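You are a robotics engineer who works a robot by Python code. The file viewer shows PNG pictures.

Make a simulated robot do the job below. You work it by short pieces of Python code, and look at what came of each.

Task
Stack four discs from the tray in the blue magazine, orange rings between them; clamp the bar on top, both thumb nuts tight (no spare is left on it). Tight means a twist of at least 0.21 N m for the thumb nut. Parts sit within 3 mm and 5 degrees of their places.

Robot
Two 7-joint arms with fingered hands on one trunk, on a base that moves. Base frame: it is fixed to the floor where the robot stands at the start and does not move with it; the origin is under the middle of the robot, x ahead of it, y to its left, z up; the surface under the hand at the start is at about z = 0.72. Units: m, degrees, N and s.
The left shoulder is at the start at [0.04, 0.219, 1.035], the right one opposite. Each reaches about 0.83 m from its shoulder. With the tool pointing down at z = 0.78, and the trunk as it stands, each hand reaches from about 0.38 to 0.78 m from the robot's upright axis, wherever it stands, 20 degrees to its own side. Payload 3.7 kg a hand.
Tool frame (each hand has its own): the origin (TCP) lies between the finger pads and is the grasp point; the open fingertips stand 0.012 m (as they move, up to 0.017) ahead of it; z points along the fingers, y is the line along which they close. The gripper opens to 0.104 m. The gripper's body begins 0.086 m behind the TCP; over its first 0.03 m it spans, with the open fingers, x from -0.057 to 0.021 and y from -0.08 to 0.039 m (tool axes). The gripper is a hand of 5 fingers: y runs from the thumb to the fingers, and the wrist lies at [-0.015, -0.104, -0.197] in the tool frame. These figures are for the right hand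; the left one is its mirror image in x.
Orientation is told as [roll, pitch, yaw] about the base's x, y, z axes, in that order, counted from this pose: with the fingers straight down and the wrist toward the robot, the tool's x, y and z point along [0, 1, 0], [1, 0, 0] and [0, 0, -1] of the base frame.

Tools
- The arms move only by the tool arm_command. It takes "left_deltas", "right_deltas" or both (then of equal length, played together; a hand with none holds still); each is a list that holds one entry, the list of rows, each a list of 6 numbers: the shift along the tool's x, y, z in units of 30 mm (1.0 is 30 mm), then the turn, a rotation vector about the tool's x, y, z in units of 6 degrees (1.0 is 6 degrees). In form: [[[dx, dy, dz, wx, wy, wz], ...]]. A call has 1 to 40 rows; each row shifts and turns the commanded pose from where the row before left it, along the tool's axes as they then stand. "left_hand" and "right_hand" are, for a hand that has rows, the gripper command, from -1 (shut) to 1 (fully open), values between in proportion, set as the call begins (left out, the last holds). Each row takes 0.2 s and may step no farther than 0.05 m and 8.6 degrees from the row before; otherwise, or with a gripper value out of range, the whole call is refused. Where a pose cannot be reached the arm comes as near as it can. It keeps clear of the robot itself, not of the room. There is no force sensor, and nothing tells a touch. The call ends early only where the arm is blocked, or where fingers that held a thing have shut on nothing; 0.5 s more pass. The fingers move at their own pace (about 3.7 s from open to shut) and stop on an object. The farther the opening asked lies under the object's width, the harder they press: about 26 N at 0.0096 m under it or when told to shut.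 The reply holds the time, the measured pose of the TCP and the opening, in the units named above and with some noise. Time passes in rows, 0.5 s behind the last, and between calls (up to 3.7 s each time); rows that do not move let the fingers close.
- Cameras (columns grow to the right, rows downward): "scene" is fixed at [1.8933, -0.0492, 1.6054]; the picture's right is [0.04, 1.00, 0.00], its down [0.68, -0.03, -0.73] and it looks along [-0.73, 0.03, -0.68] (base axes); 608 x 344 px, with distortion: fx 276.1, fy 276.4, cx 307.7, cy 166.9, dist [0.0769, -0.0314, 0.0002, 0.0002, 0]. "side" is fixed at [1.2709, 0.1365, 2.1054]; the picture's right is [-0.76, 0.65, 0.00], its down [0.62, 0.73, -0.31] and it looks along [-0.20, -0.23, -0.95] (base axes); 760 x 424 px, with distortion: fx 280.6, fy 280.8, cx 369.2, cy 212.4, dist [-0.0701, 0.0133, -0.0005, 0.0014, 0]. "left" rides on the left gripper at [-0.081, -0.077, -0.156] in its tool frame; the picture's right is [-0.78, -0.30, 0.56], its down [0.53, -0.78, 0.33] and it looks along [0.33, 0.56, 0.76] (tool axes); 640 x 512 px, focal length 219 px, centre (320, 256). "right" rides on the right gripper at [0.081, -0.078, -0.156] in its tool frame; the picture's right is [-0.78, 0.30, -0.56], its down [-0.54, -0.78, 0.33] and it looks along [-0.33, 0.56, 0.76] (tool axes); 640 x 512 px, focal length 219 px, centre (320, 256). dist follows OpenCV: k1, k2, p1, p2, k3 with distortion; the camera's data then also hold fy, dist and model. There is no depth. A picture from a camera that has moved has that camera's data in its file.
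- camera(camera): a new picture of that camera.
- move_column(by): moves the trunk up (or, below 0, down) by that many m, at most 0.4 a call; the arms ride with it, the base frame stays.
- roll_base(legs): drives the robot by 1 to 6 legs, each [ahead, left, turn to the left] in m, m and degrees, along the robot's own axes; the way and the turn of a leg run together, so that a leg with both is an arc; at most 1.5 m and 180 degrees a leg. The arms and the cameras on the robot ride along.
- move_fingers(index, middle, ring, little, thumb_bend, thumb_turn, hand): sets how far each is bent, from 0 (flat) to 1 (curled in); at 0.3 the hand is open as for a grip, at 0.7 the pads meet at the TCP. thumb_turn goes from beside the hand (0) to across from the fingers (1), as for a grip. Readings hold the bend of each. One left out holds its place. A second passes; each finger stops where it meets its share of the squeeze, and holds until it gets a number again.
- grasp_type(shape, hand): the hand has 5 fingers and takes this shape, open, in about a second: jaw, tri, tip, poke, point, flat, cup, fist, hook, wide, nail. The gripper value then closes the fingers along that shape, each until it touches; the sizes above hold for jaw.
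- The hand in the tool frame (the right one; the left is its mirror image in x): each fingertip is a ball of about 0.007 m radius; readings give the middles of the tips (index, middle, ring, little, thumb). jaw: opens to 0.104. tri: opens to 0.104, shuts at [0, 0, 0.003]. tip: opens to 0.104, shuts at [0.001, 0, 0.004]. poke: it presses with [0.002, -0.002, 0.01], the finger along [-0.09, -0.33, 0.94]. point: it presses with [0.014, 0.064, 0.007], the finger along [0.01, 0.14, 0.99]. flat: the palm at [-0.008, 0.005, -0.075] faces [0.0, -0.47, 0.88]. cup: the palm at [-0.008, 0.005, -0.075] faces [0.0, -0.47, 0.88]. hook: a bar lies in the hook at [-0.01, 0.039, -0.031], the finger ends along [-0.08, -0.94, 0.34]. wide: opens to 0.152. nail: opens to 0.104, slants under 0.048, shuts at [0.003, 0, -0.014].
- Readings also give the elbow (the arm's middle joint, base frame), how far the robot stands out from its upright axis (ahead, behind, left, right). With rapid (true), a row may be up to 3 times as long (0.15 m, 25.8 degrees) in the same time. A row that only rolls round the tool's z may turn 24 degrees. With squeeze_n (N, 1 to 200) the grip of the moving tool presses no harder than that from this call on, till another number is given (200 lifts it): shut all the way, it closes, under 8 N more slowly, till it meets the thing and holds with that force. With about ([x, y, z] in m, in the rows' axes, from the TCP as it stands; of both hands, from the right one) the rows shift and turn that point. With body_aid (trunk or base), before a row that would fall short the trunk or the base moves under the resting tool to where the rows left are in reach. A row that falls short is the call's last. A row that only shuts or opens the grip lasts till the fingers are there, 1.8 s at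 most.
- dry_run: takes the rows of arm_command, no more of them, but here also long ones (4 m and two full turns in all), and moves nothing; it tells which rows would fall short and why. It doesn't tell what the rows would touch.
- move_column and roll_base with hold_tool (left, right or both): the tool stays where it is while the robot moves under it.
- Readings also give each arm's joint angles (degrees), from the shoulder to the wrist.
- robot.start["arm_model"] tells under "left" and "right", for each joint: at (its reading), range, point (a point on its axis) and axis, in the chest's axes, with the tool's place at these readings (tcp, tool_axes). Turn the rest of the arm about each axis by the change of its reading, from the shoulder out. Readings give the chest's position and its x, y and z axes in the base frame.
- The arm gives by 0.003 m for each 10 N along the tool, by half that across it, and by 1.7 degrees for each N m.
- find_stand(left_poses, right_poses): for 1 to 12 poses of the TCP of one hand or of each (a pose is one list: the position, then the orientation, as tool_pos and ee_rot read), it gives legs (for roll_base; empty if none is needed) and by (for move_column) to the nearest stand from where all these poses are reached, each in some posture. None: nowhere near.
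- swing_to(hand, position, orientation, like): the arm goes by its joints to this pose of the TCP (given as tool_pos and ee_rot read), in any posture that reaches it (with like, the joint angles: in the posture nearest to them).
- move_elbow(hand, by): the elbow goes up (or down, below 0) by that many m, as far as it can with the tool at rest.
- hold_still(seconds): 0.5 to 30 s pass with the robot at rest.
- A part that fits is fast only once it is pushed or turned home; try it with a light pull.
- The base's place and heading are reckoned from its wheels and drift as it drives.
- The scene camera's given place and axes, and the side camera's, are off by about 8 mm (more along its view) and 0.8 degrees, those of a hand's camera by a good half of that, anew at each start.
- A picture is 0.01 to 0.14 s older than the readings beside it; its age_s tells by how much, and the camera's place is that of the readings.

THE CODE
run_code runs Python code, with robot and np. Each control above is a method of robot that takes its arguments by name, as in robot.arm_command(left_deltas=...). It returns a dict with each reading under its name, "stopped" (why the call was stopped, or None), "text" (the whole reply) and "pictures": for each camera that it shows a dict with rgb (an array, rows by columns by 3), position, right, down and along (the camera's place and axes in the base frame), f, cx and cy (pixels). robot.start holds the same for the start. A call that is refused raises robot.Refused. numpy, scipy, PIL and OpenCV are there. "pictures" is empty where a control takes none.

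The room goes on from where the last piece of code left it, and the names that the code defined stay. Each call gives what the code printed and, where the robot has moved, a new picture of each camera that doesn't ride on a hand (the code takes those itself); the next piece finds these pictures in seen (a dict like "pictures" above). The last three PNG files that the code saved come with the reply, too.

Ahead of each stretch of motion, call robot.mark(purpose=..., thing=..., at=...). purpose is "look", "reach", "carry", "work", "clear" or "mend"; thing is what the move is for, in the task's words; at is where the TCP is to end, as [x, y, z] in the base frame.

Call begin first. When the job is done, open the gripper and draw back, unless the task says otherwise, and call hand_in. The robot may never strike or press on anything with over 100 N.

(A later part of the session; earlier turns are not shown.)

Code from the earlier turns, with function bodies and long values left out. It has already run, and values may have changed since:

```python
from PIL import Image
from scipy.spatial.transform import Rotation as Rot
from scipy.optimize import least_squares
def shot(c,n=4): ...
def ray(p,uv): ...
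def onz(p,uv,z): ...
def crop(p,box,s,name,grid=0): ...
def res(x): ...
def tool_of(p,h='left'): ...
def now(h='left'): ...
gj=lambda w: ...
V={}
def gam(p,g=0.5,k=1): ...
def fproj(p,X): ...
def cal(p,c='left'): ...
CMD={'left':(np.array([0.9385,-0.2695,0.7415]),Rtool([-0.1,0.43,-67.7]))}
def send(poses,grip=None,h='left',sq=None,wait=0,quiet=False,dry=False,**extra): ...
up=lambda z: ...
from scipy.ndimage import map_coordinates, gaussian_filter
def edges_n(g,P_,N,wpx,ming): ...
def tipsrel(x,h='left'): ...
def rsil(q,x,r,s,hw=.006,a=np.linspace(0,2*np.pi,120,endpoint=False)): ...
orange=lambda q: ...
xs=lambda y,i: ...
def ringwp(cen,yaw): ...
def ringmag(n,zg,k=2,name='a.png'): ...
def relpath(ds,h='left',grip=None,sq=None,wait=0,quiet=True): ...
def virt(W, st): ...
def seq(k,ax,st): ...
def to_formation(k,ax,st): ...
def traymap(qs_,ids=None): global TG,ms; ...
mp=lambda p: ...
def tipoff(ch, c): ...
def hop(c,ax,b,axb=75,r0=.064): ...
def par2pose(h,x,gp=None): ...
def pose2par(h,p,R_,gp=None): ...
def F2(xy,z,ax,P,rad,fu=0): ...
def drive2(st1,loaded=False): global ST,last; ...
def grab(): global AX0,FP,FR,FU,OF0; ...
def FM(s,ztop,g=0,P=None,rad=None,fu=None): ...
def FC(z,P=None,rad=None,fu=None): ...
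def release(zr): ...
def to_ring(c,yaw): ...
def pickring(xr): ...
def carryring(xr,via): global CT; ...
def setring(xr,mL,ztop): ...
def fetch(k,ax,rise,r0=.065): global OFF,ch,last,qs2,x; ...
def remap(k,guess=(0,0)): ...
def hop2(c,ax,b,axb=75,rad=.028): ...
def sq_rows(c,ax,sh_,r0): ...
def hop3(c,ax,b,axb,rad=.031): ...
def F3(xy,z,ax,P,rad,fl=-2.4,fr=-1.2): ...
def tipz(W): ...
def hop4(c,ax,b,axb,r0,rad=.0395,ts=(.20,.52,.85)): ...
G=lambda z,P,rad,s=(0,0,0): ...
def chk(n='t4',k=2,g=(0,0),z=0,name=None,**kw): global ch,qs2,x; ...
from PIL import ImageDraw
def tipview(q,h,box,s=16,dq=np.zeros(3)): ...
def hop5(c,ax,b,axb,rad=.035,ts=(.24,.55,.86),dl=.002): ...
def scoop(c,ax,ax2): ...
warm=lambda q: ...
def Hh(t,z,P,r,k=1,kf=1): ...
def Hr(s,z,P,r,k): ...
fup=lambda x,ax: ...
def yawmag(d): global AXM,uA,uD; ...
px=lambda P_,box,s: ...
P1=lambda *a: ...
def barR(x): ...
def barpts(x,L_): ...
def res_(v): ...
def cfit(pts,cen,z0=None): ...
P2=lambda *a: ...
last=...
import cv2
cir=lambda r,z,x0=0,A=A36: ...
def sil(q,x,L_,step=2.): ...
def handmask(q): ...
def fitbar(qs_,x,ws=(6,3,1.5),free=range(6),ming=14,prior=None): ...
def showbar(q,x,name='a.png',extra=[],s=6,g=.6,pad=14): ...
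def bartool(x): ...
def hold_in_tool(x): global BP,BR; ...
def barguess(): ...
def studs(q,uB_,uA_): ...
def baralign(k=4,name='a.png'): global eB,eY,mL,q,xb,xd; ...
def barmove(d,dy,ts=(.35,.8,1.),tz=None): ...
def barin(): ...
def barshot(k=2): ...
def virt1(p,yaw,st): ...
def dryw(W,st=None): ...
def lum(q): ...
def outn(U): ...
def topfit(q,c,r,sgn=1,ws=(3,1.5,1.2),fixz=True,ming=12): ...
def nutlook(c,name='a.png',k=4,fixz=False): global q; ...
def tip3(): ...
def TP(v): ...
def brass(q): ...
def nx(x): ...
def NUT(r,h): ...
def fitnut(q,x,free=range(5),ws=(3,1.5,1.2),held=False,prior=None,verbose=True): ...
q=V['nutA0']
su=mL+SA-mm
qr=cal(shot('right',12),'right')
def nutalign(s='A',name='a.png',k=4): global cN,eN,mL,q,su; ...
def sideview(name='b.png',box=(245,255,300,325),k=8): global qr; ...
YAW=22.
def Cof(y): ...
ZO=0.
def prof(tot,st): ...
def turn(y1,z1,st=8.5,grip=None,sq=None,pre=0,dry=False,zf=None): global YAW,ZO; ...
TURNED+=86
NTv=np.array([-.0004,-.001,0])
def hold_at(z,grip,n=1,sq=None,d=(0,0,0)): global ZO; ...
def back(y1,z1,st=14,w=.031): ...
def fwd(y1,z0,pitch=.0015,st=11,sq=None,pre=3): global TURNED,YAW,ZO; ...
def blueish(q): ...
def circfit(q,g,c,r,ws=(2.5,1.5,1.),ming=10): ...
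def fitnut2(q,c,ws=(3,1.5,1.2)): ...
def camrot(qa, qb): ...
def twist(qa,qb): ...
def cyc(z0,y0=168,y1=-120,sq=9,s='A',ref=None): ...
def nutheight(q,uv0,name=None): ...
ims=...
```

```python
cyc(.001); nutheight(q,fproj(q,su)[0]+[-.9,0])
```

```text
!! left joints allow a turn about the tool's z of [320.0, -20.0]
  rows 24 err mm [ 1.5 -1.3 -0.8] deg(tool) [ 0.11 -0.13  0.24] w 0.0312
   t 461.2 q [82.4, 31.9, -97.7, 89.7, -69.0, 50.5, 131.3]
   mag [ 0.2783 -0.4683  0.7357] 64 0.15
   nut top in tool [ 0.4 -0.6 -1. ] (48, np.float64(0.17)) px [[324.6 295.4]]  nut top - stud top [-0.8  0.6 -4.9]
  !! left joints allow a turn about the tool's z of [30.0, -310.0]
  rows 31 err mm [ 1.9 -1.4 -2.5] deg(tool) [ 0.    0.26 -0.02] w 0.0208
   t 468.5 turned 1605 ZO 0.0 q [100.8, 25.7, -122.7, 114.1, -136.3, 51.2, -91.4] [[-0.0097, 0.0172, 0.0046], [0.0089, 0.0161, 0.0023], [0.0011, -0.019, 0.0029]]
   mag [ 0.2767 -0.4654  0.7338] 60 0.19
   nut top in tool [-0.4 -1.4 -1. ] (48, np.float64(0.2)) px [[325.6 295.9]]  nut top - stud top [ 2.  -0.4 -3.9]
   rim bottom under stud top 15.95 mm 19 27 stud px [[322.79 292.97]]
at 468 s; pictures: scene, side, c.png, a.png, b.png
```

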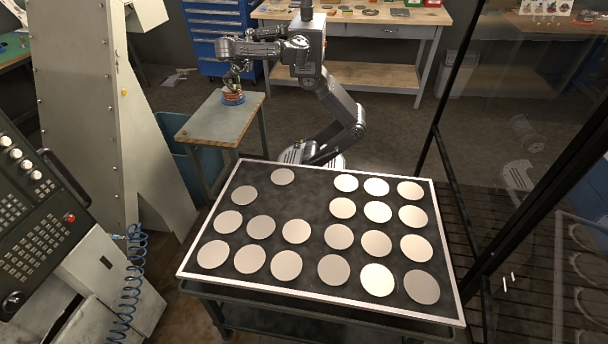

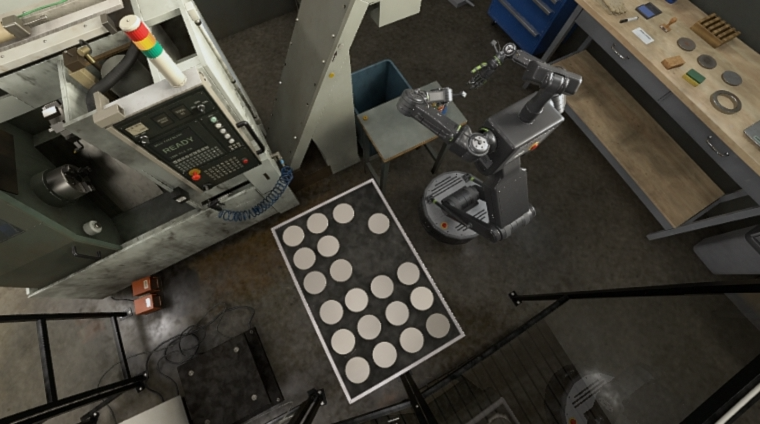

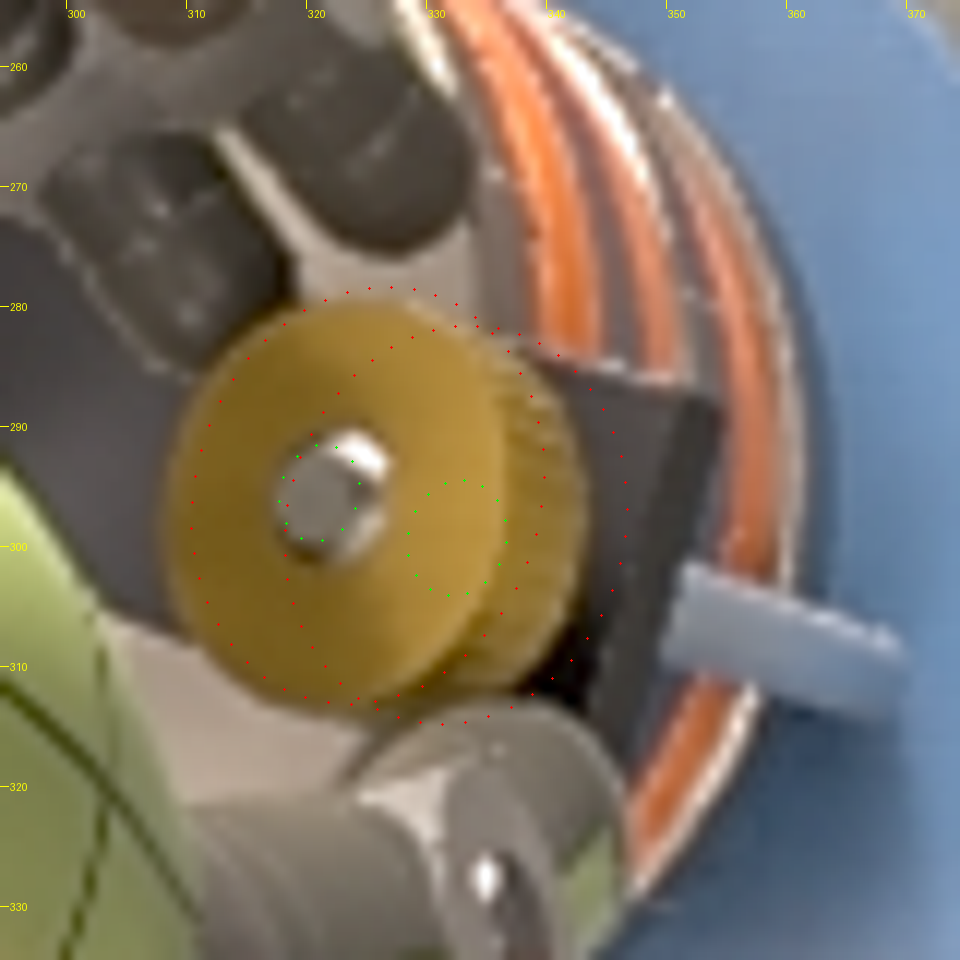

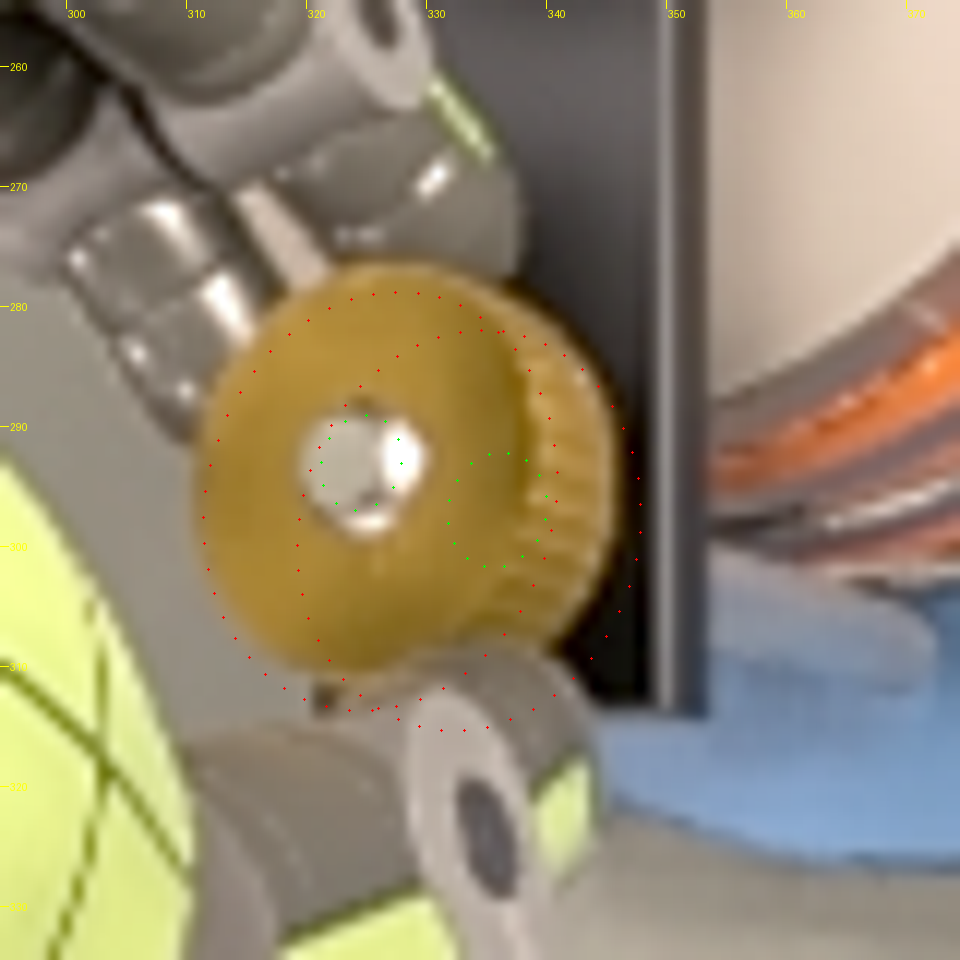

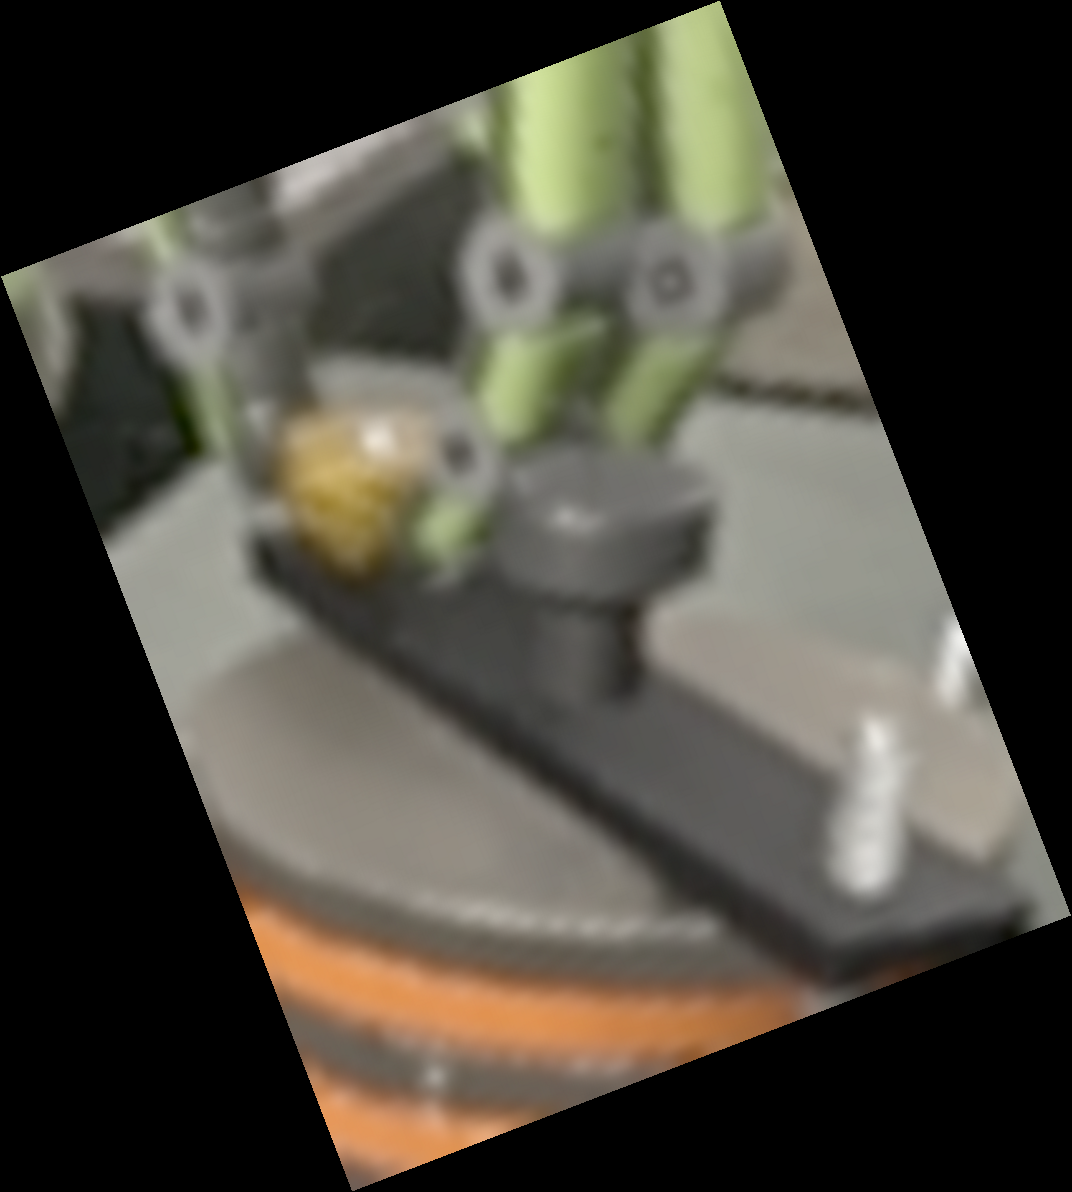

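```python
def regrip_z(s,under,want=-.0012):
    # height at which to grip, and a sideways correction, from the magazine as the hand camera sees it
    p_,R_=now('left'); v=R_.T@(su-up(under)-p_); e=R_@(v-NTv); e[2]=0; print('   nut top in tool (by magazine)',(v*1e3).round(1)); return ZO-(v[2]-want),e
def cyc(z0,under,y0=168,y1=-120,sq=9,s='A'):
    back(y0,z0,st=15); nutalign(s,name='c.png'); z,e=regrip_z(s,under); z=z0+np.clip(z-z0,-.003,.003)*.8
    fwd(y1,z,pitch=.00125,sq=sq); nutalign(s); sideview(); V[s+'_%d'%TURNED]=q; V[s+'_%dR'%TURNED]=qr
cyc(.0018,.0032); nutheight(q,fproj(q,su)[0]+[-.9,0])
```

```text
!! left joints allow a turn about the tool's z of [320.0, -20.0]
  rows 24 err mm [ 0.4  2.1 -1.2] deg(tool) [-0.26 -0.38 -0.09] w 0.0327
   t 474.4 q [79.3, 32.4, -93.3, 90.1, -72.1, 52.8, 132.8]
   mag [ 0.2779 -0.4671  0.7362] 65 0.17
   nut top in tool [ 2.5 -1.6 -1. ] (47, np.float64(0.13)) px [[322.9 297.8]]  nut top - stud top [-0.9  0.6 -5. ]
   nut top in tool (by magazine) [ 2.8 -2.6 -2.8]
  !! left joints allow a turn about the tool's z of [30.0, -310.0]
  rows 31 err mm [ 0.5 -1.2 -1.8] deg(tool) [ 0.27  0.23 -0.35] w 0.02
   t 481.1 turned 1893 ZO 0.0021 q [102.1, 24.8, -123.9, 113.9, -135.2, 50.5, -90.2] [[-0.0083, 0.0159, 0.0052], [0.0086, 0.0175, 0.0029], [0.0009, -0.0188, 0.003]]
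   mag [ 0.2769 -0.4666  0.7357] 58 0.15
   nut top in tool [-1.   3.8 -1. ] (3, np.float64(0.0)) px [[324.1 289.8]]  nut top - stud top [-2.7 -3.3 -2.9]
   rim bottom under stud top 15.56 mm 19 27 stud px [[321.53 294.29]]
at 481 s; pictures: scene, side, c.png, a.png, b.png
```

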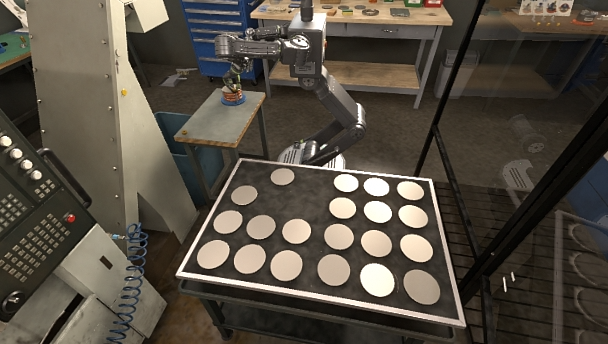

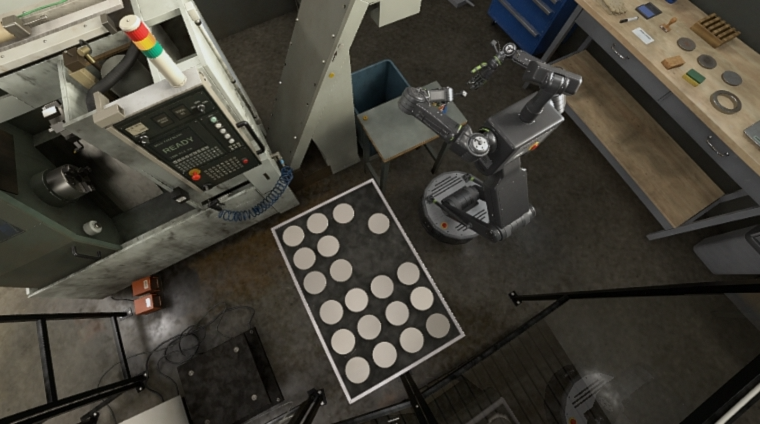

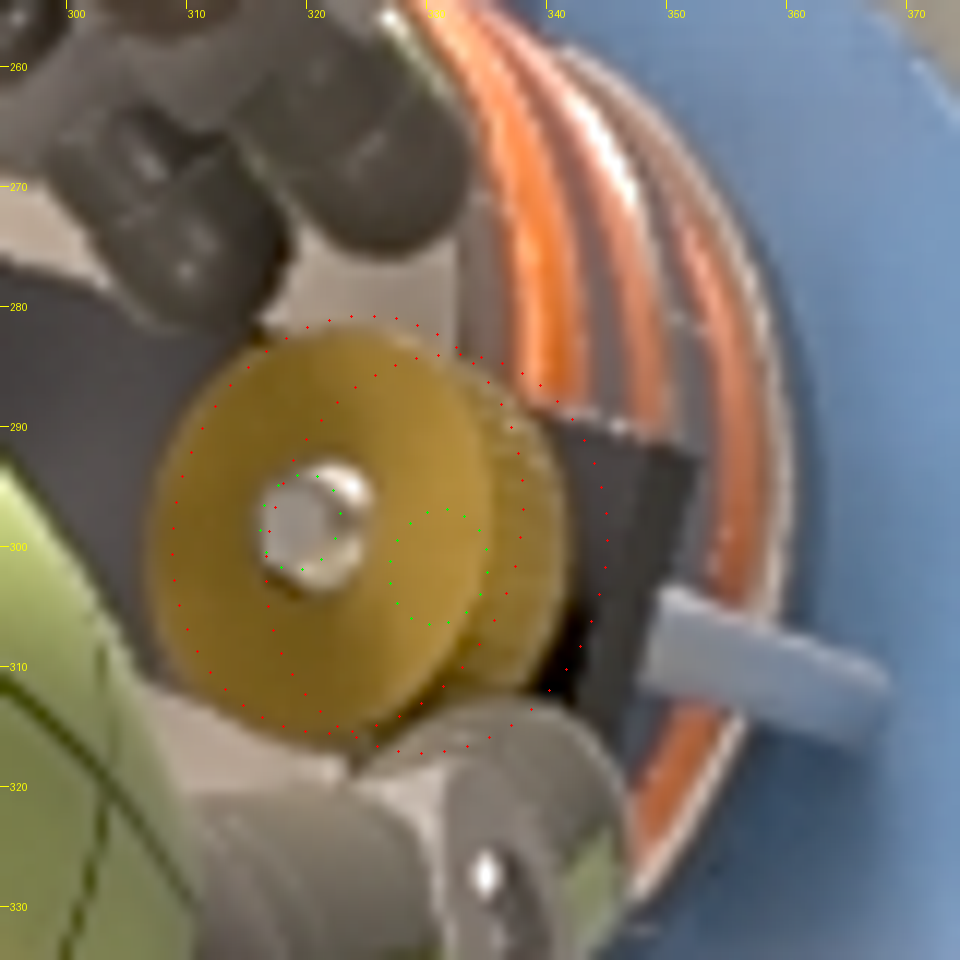

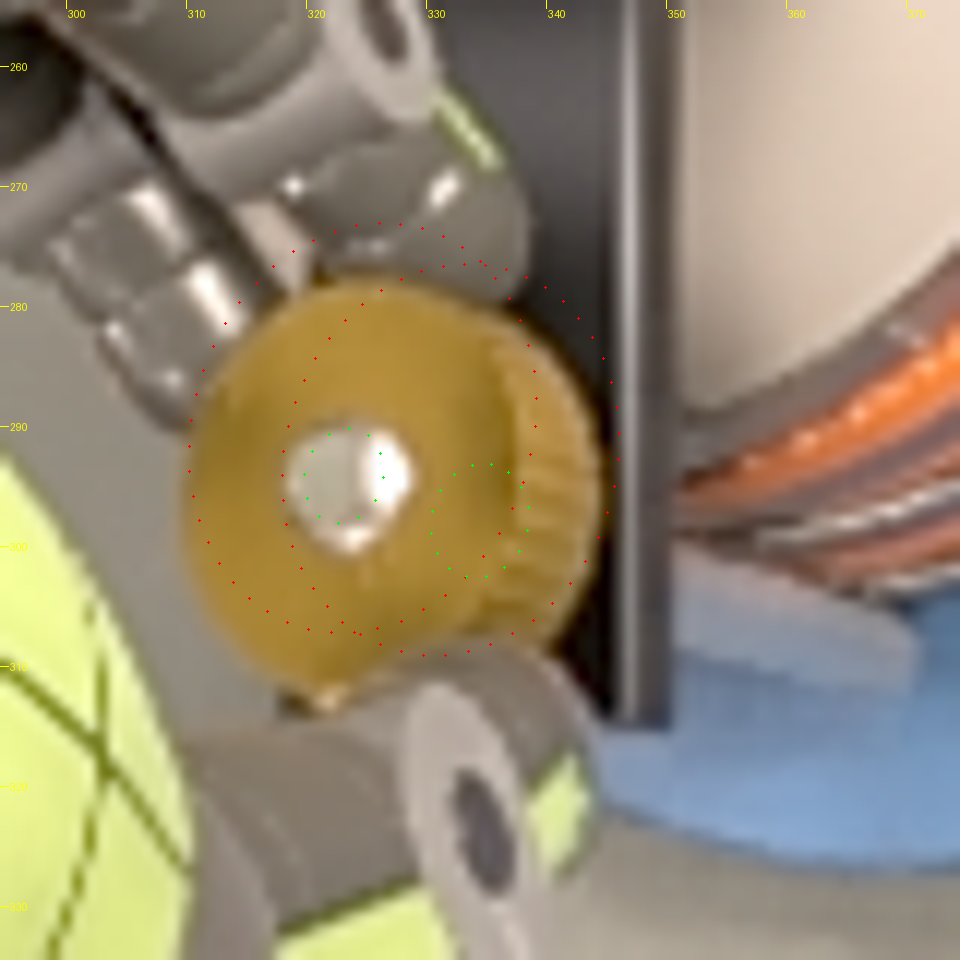

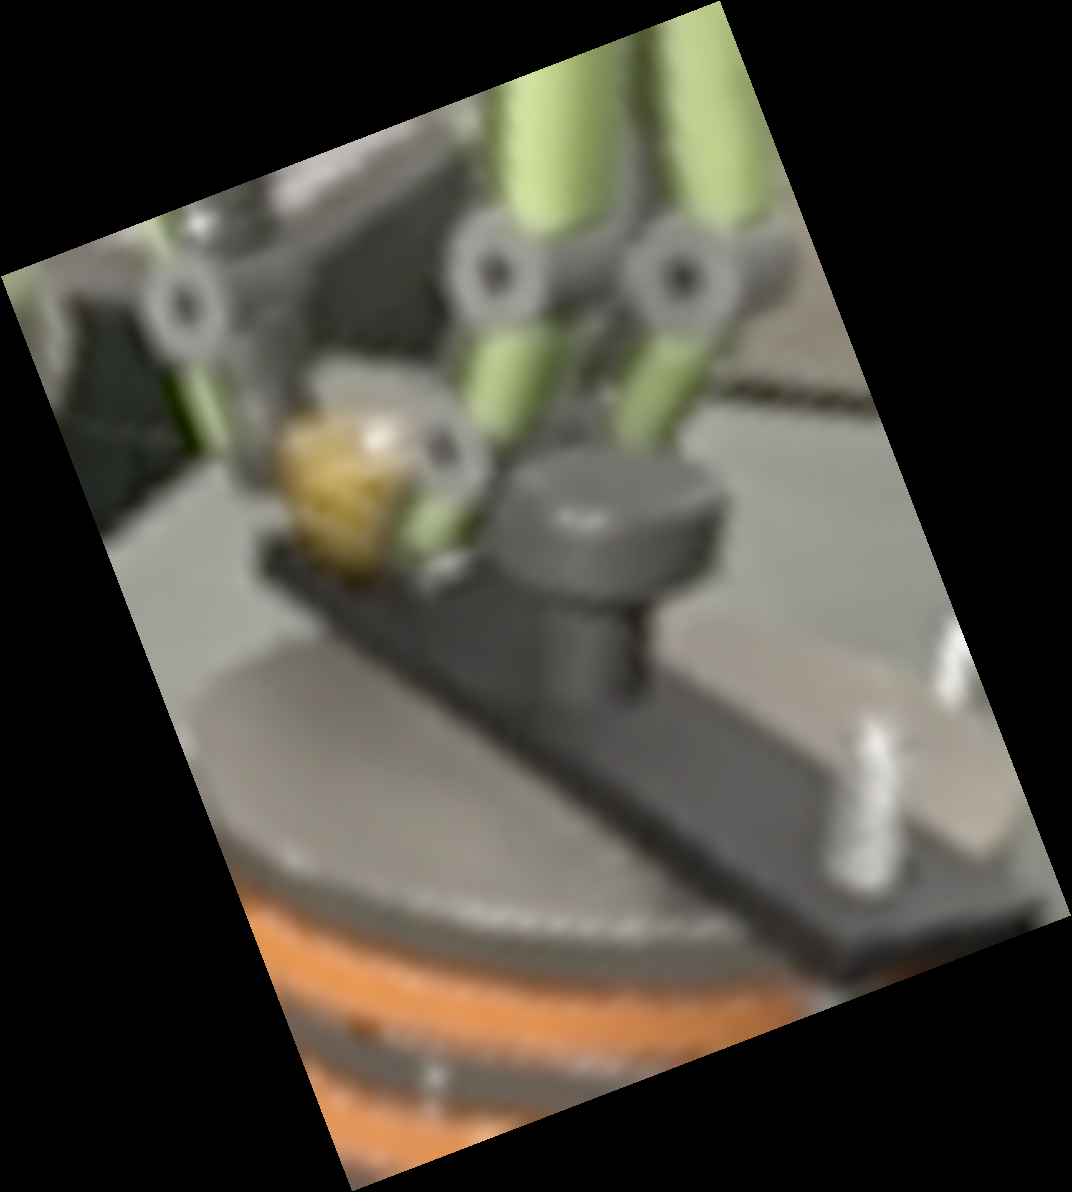

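```python
ks=[('A_741',(323.56,294.05)),('A_1029',(322.98,295.06)),('A_1317',(324.04,296.58)),('A_1605',(322.79,292.97)),('A_1893',(321.53,294.29))]
def patch(q,uv,w=(18,30),h=8,s=24):
    M=np.array([[1/s,0,uv[0]-w[0]],[0,1/s,uv[1]-h]]); return cv2.warpAffine(q['rgb'],M,((w[0]+w[1])*s,2*h*s),flags=cv2.INTER_CUBIC|cv2.WARP_INVERSE_MAP)
im=Image.fromarray(np.vstack([patch(V[k],uv,h=6) for k,uv in ks])); d_=ImageDraw.Draw(im)
for u in (-12,-3.2,7,22.5): d_.line([((u+18)*24,0),((u+18)*24,im.height)],fill='cyan')
im.save('a.png')
```

```text
at 481 s; pictures: a.png
```

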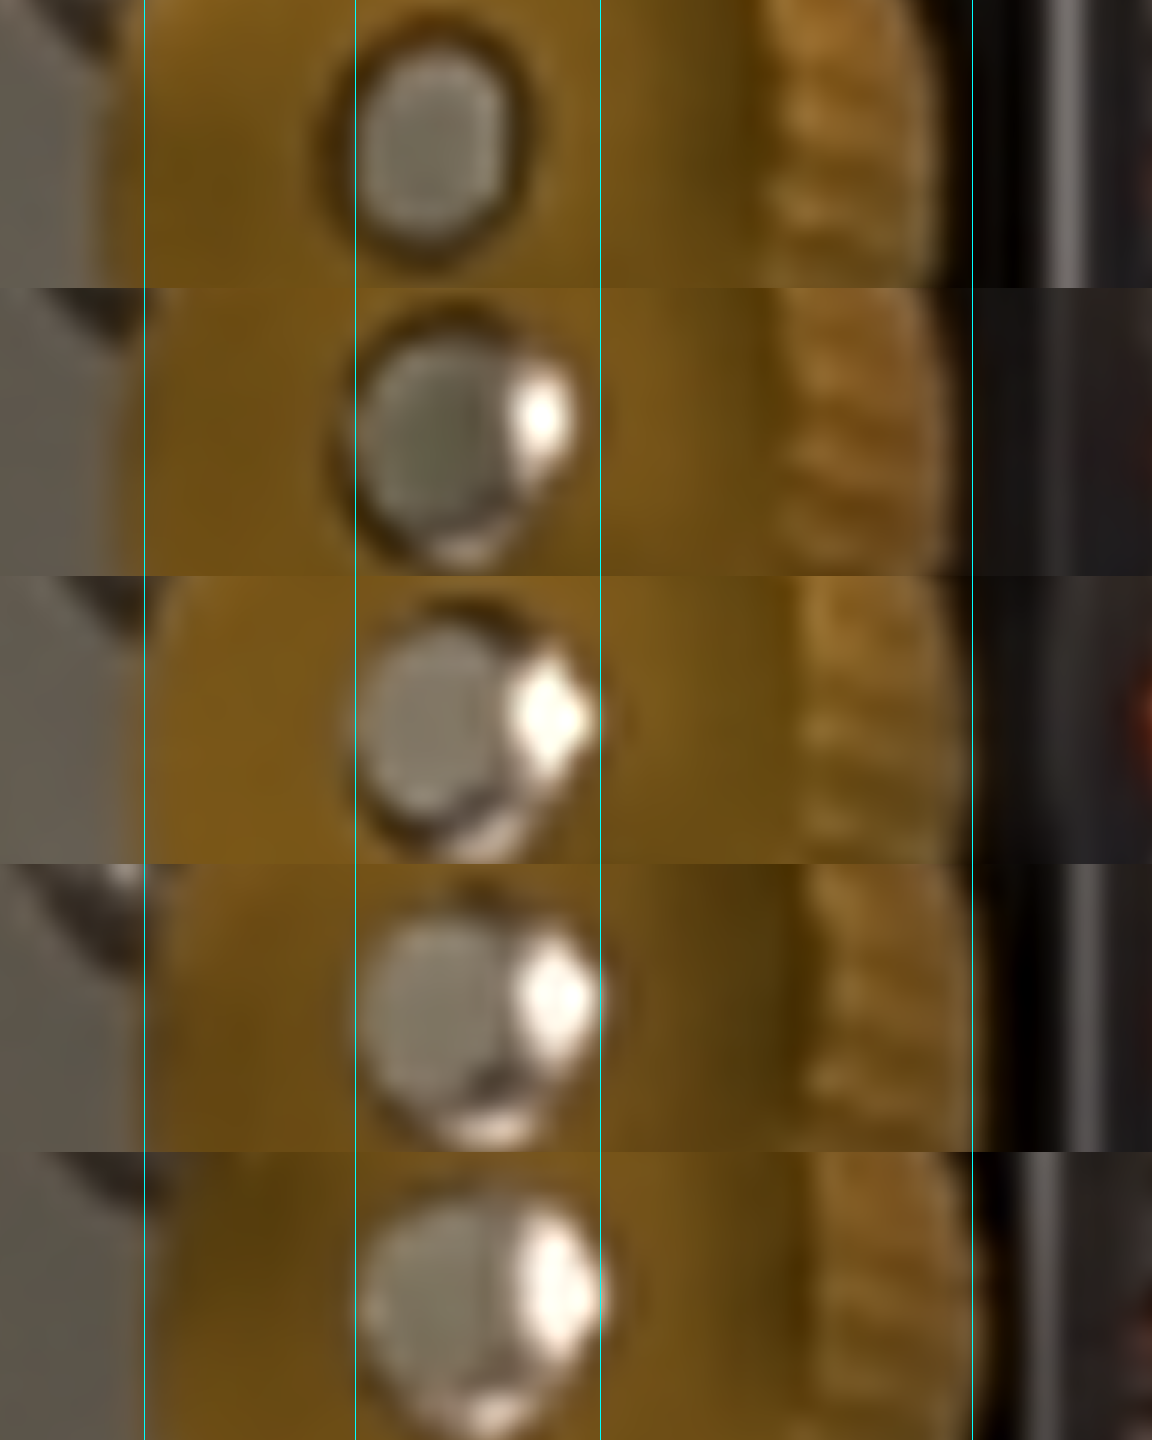

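```python
def knurl(q,plot=None):
    # brightness round the knurled rim, against the angle in the tool frame
    p_,R_=tool_of(q,'left'); z=q['position'][2]-.1535; c=onz(q,[(323.5,295)],z)[0]; g=lum(q)
    a=np.radians(np.arange(-150,-45,2.)); L_=np.c_[np.sin(a),np.cos(a),0*a]@R_.T*.0136; L_[:,2]=0
    for w in (3,2,1.5):
        U=fproj(q,c+L_+up(-.0115)); t=np.gradient(U,axis=0); N=np.c_[t[:,1],-t[:,0]]; N/=np.linalg.norm(N,axis=1)[:,None]; N*=np.sign(N[:,:1].mean()); e=edges_n(g,U,N,w,15); k=e[:,0].astype(int)
        c[:2]=least_squares(lambda v:((fproj(q,np.r_[v,z]+L_[k]+up(-.0115))-e[:,1:3])*e[:,3:5]).sum(1),c[:2],x_scale=.001,loss='cauchy',f_scale=.3).x
    A=np.arange(-160,-80,.5); a=np.radians(A); L_=np.c_[np.sin(a),np.cos(a),0*a]@R_.T*.0136; L_[:,2]=0; g0=q['rgb'].astype(float)@[.3,.59,.11]
    I=np.array([map_coordinates(g0,fproj(q,c+L_+up(-h))[:,::-1].T,order=3) for h in np.arange(0,.0121,.00025)])
    pr=I[12:38].mean(0); pr=pr-gaussian_filter(pr,12); w=np.hanning(len(A)); ns=np.arange(20,50,.5); F=np.array([(pr*w*np.exp(-1j*n*a)).sum()/w.sum() for n in ns]); j=abs(F).argmax()
    return A,pr,I,ns[j],abs(F[j])
def kshow(qs_,name='c.png'):
    K=[knurl(z) for z in qs_]; ims=[]
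    for A,pr,I,n,am in K:
        ph=np.angle((pr*np.hanning(len(A))*np.exp(-1j*KN*np.radians(A+125))).sum()); print('   ridges',n,'amp %.1f'%am,'ridge at %.1f deg (period %.1f)'%(-np.degrees(ph)/KN,360/KN))
        ims.append(np.clip(128+(I-gaussian_filter(I,(0,12)))*10,0,255))
    im=Image.fromarray(np.vstack(ims).astype(np.uint8)); im.resize((im.width*5,im.height*3),Image.BICUBIC).save(name)
KN=30
T0=cal(shot('left',8)); TS=[T0]; TR=[cal(shot('right',8),'right')]
def tighten(dy,sq,pre=0,s='A',st=4):
    global q
    fwd(YAW-dy,ZO,pitch=0,st=st,sq=sq,pre=pre); q=cal(shot('left',8)); TS.append(q); sideview(); TR.append(qr); kshow(TS[-4:]); crop(gam(q,.7),(295,255,375,335),12,'a.png',10)
tighten(8,18,pre=2)
```

```text
!! left joints allow a turn about the tool's z of [30.0, -320.0]
  rows 6 err mm [ 2.7 -0.3 -2.1] deg(tool) [ 0.26  0.23 -0.58] w 0.0197
   t 482.4 turned 1901 ZO 0.0021 q [103.3, 26.1, -125.6, 113.1, -134.4, 43.3, -98.0] [[-0.0093, 0.0168, 0.0036], [0.0106, 0.0157, 0.0025], [-0.0016, -0.0181, 0.0033]]
   ridges 31.0 amp 2.4 ridge at -4.7 deg (period 12.0)
   ridges 32.5 amp 2.6 ridge at 1.8 deg (period 12.0)
at 482 s; pictures: scene, side, b.png, c.png, a.png
```

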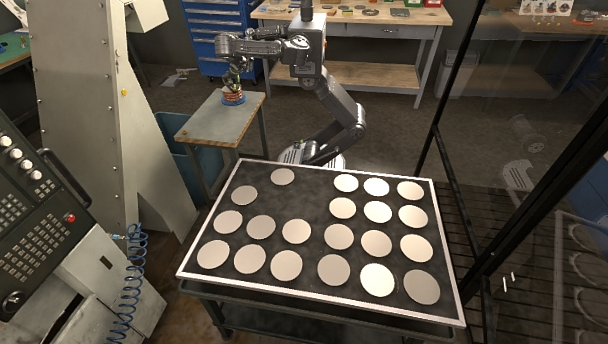

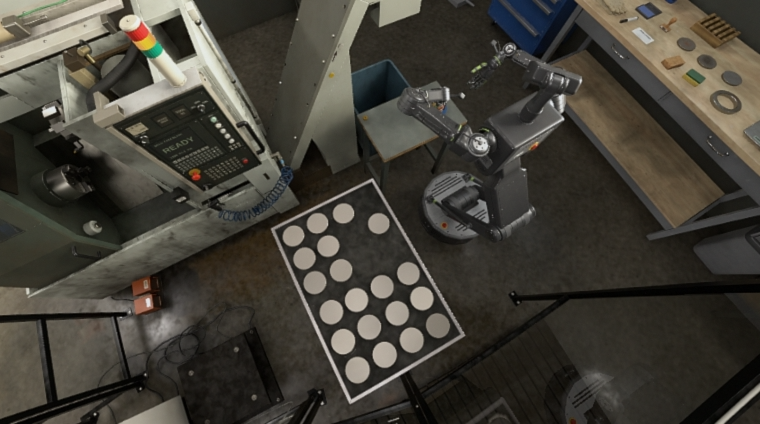

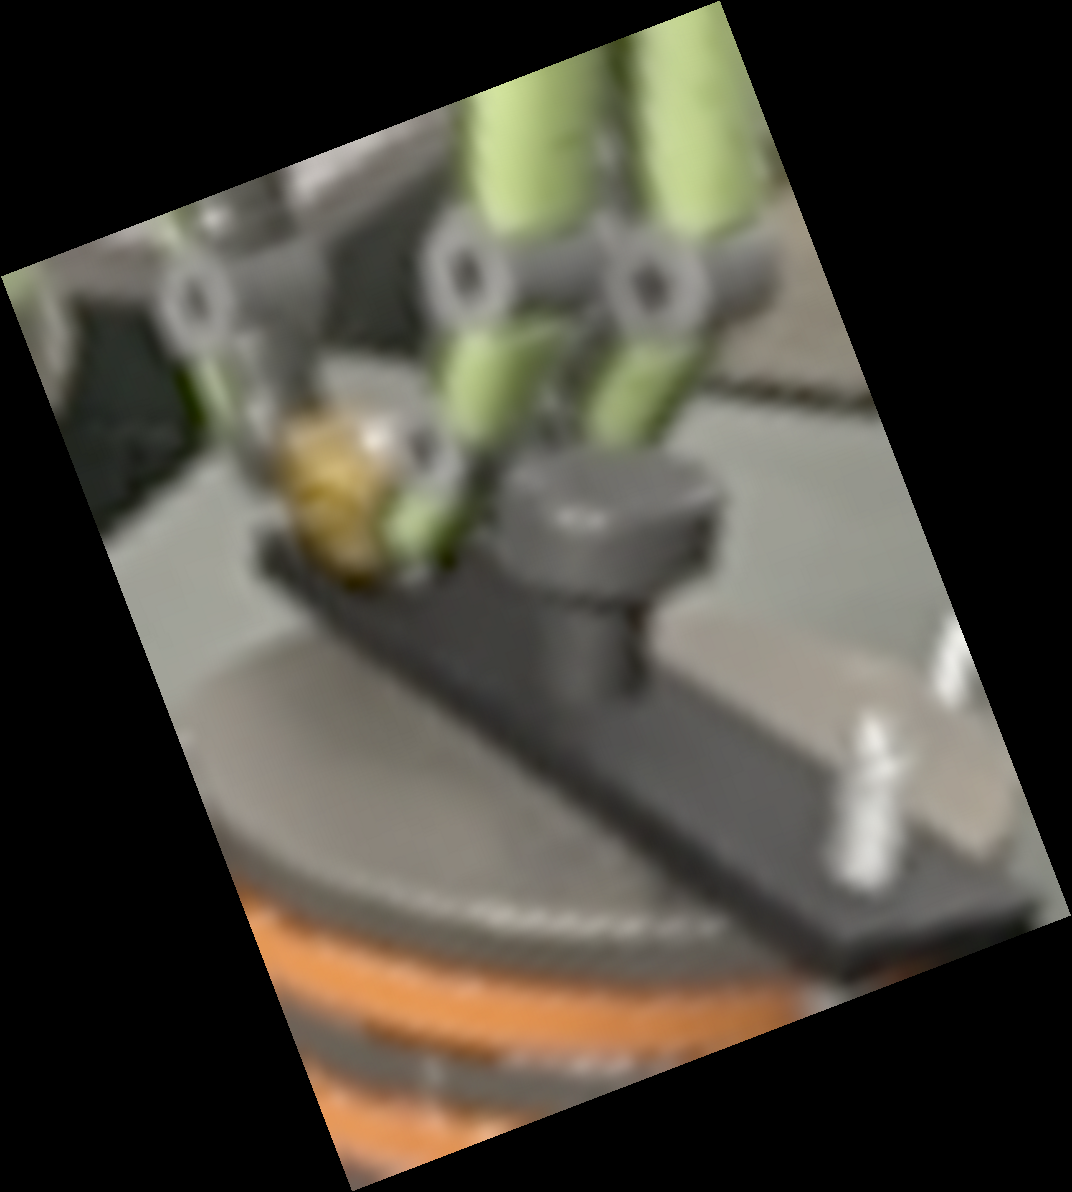

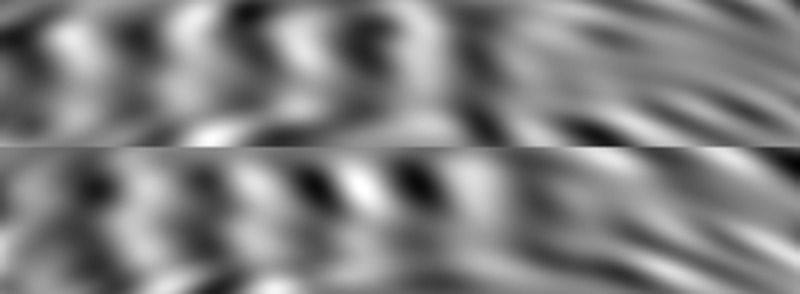

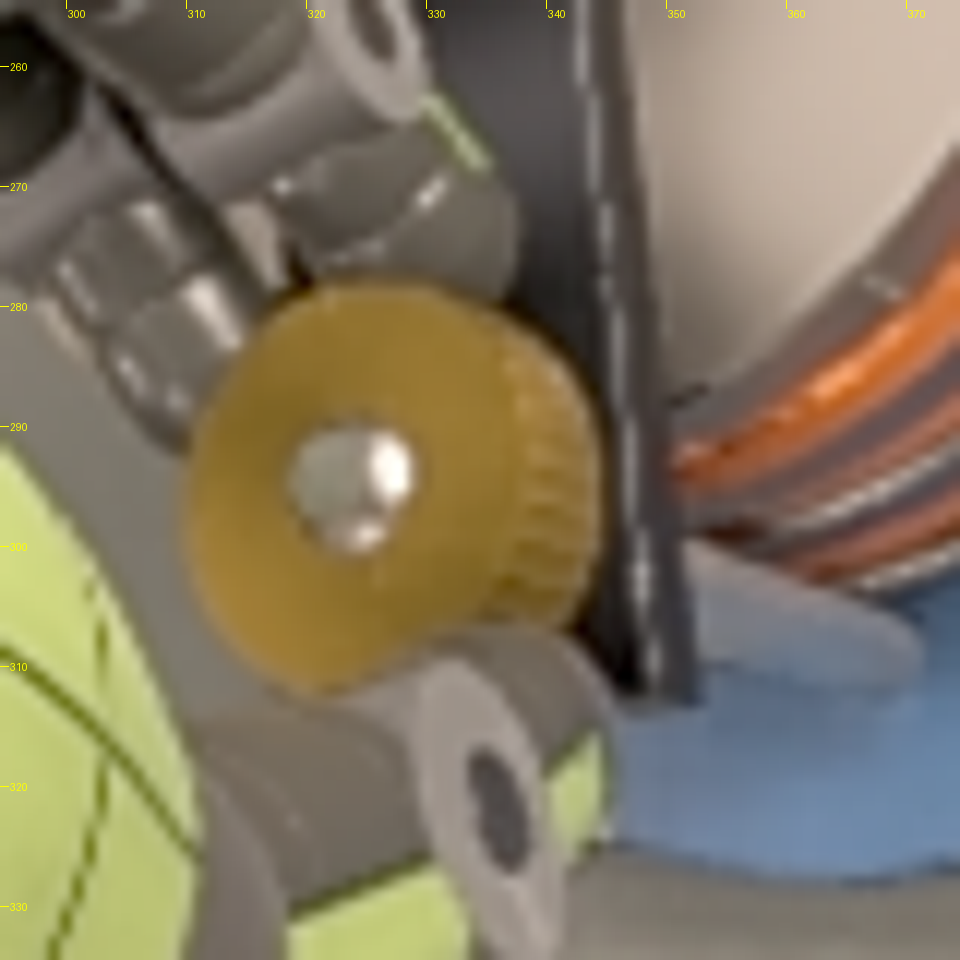

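```python
KN=32
tighten(15,26,pre=1,st=5)
```

```text
!! left joints allow a turn about the tool's z of [10.0, -330.0]
  rows 6 err mm [ 0.2  1.7 -3. ] deg(tool) [ 0.07 -0.07 -0.26] w 0.0175
   t 484.0 turned 1916 ZO 0.0021 q [102.1, 29.4, -124.7, 110.3, -126.0, 32.3, -121.5] [[-0.009, 0.0126, 0.0049], [0.0103, 0.0167, 0.0036], [-0.0018, -0.0167, 0.003]]
   ridges 31.0 amp 2.4 ridge at -4.5 deg (period 11.2)
   ridges 32.5 amp 2.6 ridge at 1.7 deg (period 11.2)
   ridges 31.0 amp 2.2 ridge at -4.7 deg (period 11.2)
at 484 s; pictures: scene, side, b.png, c.png, a.png
```

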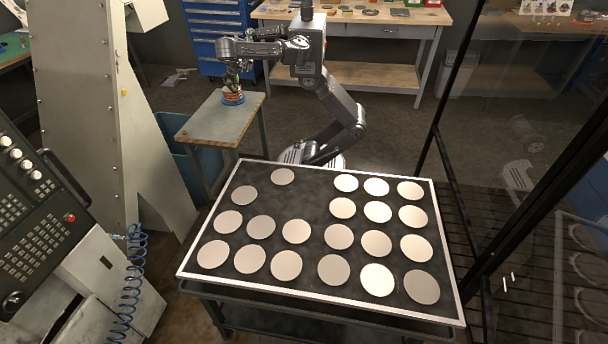

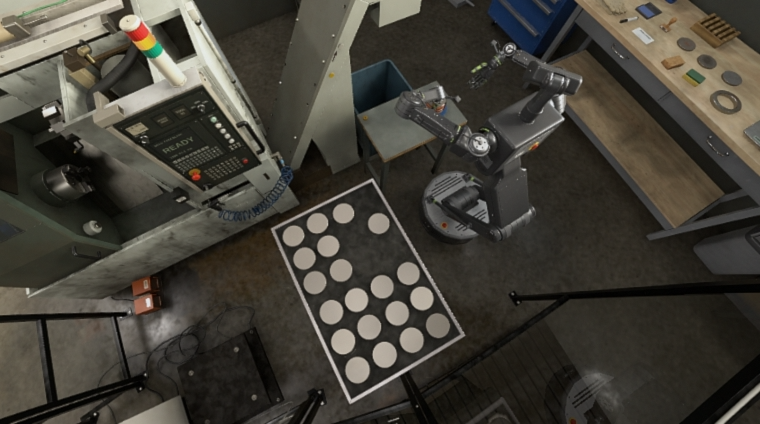

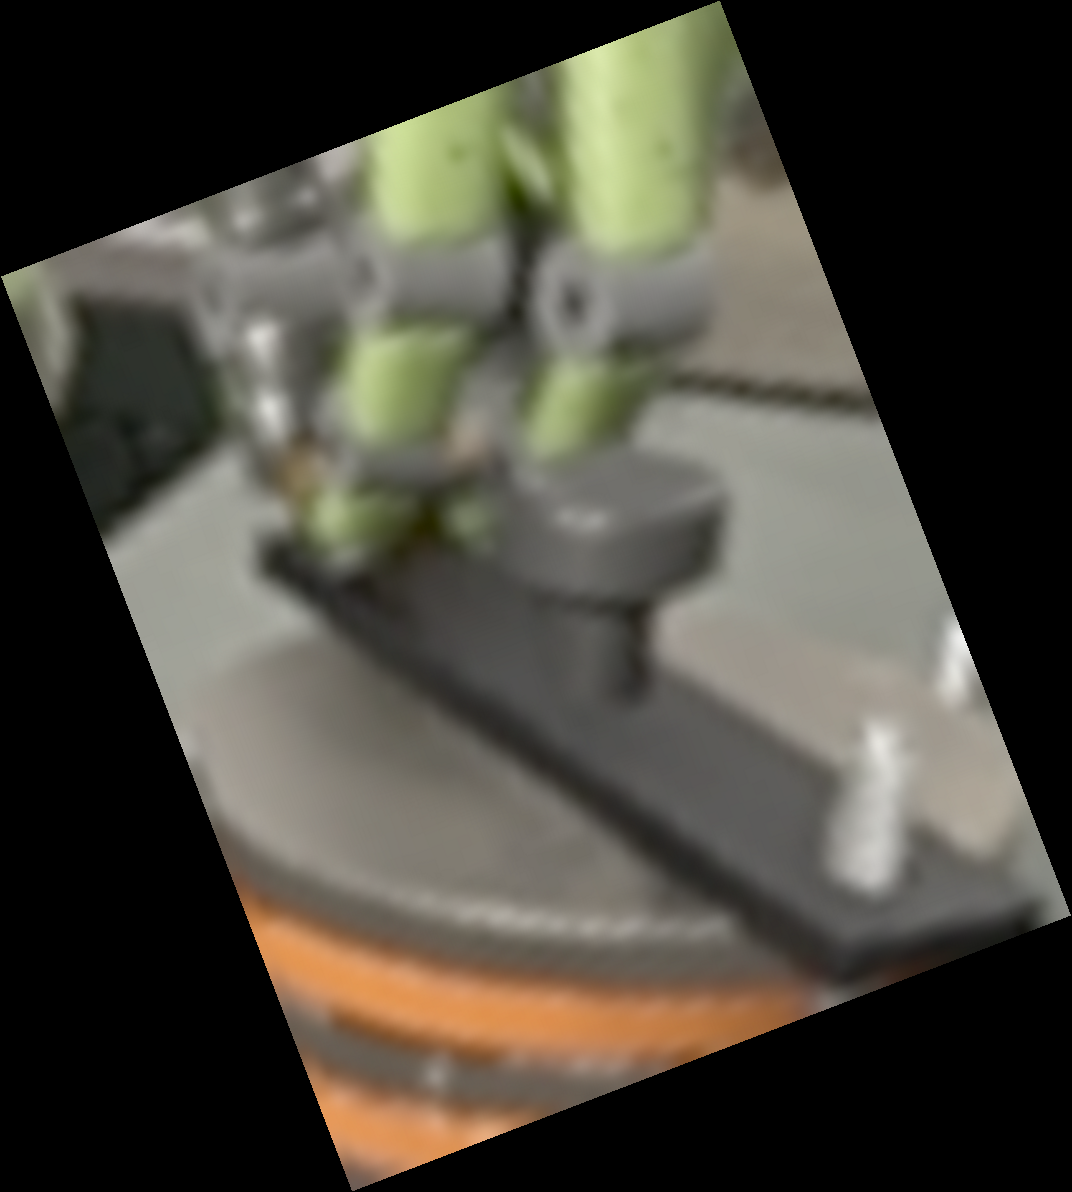

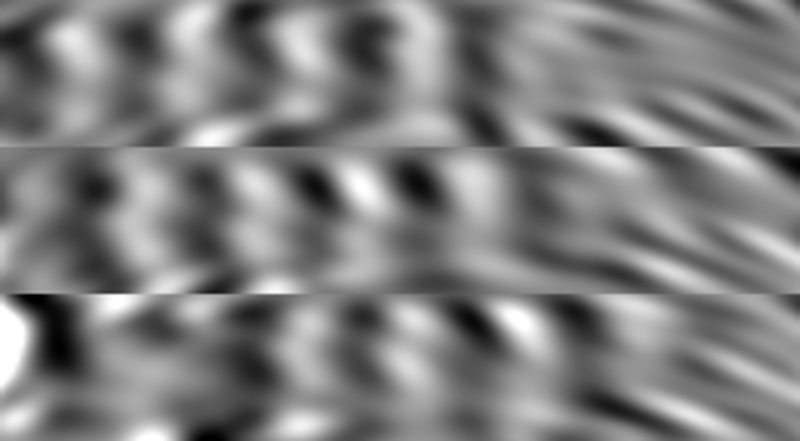

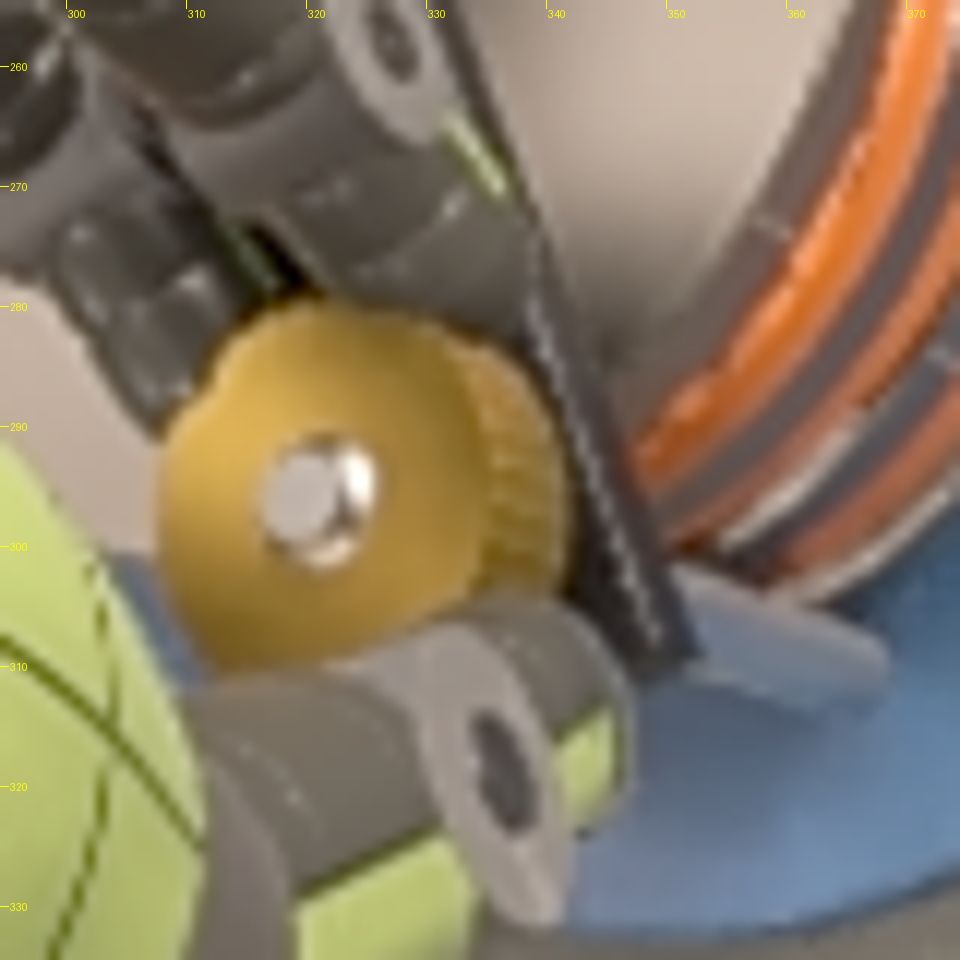

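```python
def letgo(w=.027):
    global q
    qa=cal(shot('left',8)); pa,Ra=now('left'); send([CMD['left']],grip=gj(w),quiet=True); q=cal(shot('left',8)); pb,Rb=now('left')
    print('   spring back by readings (tool axes): deg',np.degrees(Rot.from_matrix(Ra.T@Rb).as_rotvec()).round(2),'mm',(Ra.T@(pb-pa)*1e3).round(1)); twist(qa,q); kshow([qa,q]); crop(gam(q,.7),(295,255,375,335),12,'a.png',10); print(np.array(last['left_fingertips'])[[0,1,4]].tolist())
robot.mark(purpose="clear",thing="thumb nut",at=(CMD['left'][0]+up(.04)).tolist())
letgo(); sideview()
```

```text
!! left joints allow a turn about the tool's z of [10.0, -330.0]
  rows 1 err mm [ 2.8 -2.6 -3. ] deg(tool) [-0.08  0.15 -0.09] w 0.0244
   spring back by readings (tool axes): deg [-0.15  0.22  0.18] mm [ 5.   0.5 -0. ]
   camera turned (tool axes, deg; +z clockwise) [ 0.18  0.22 -0.12] 119 0.21
   ridges 31.0 amp 2.2 ridge at -4.7 deg (period 11.2)
   ridges 32.5 amp 2.7 ridge at -3.7 deg (period 11.2)
[[-0.01, 0.018, 0.004], [0.0102, 0.0192, 0.0024], [-0.003, -0.0222, 0.0024]]
at 485 s; pictures: scene, side, c.png, a.png, b.png
```

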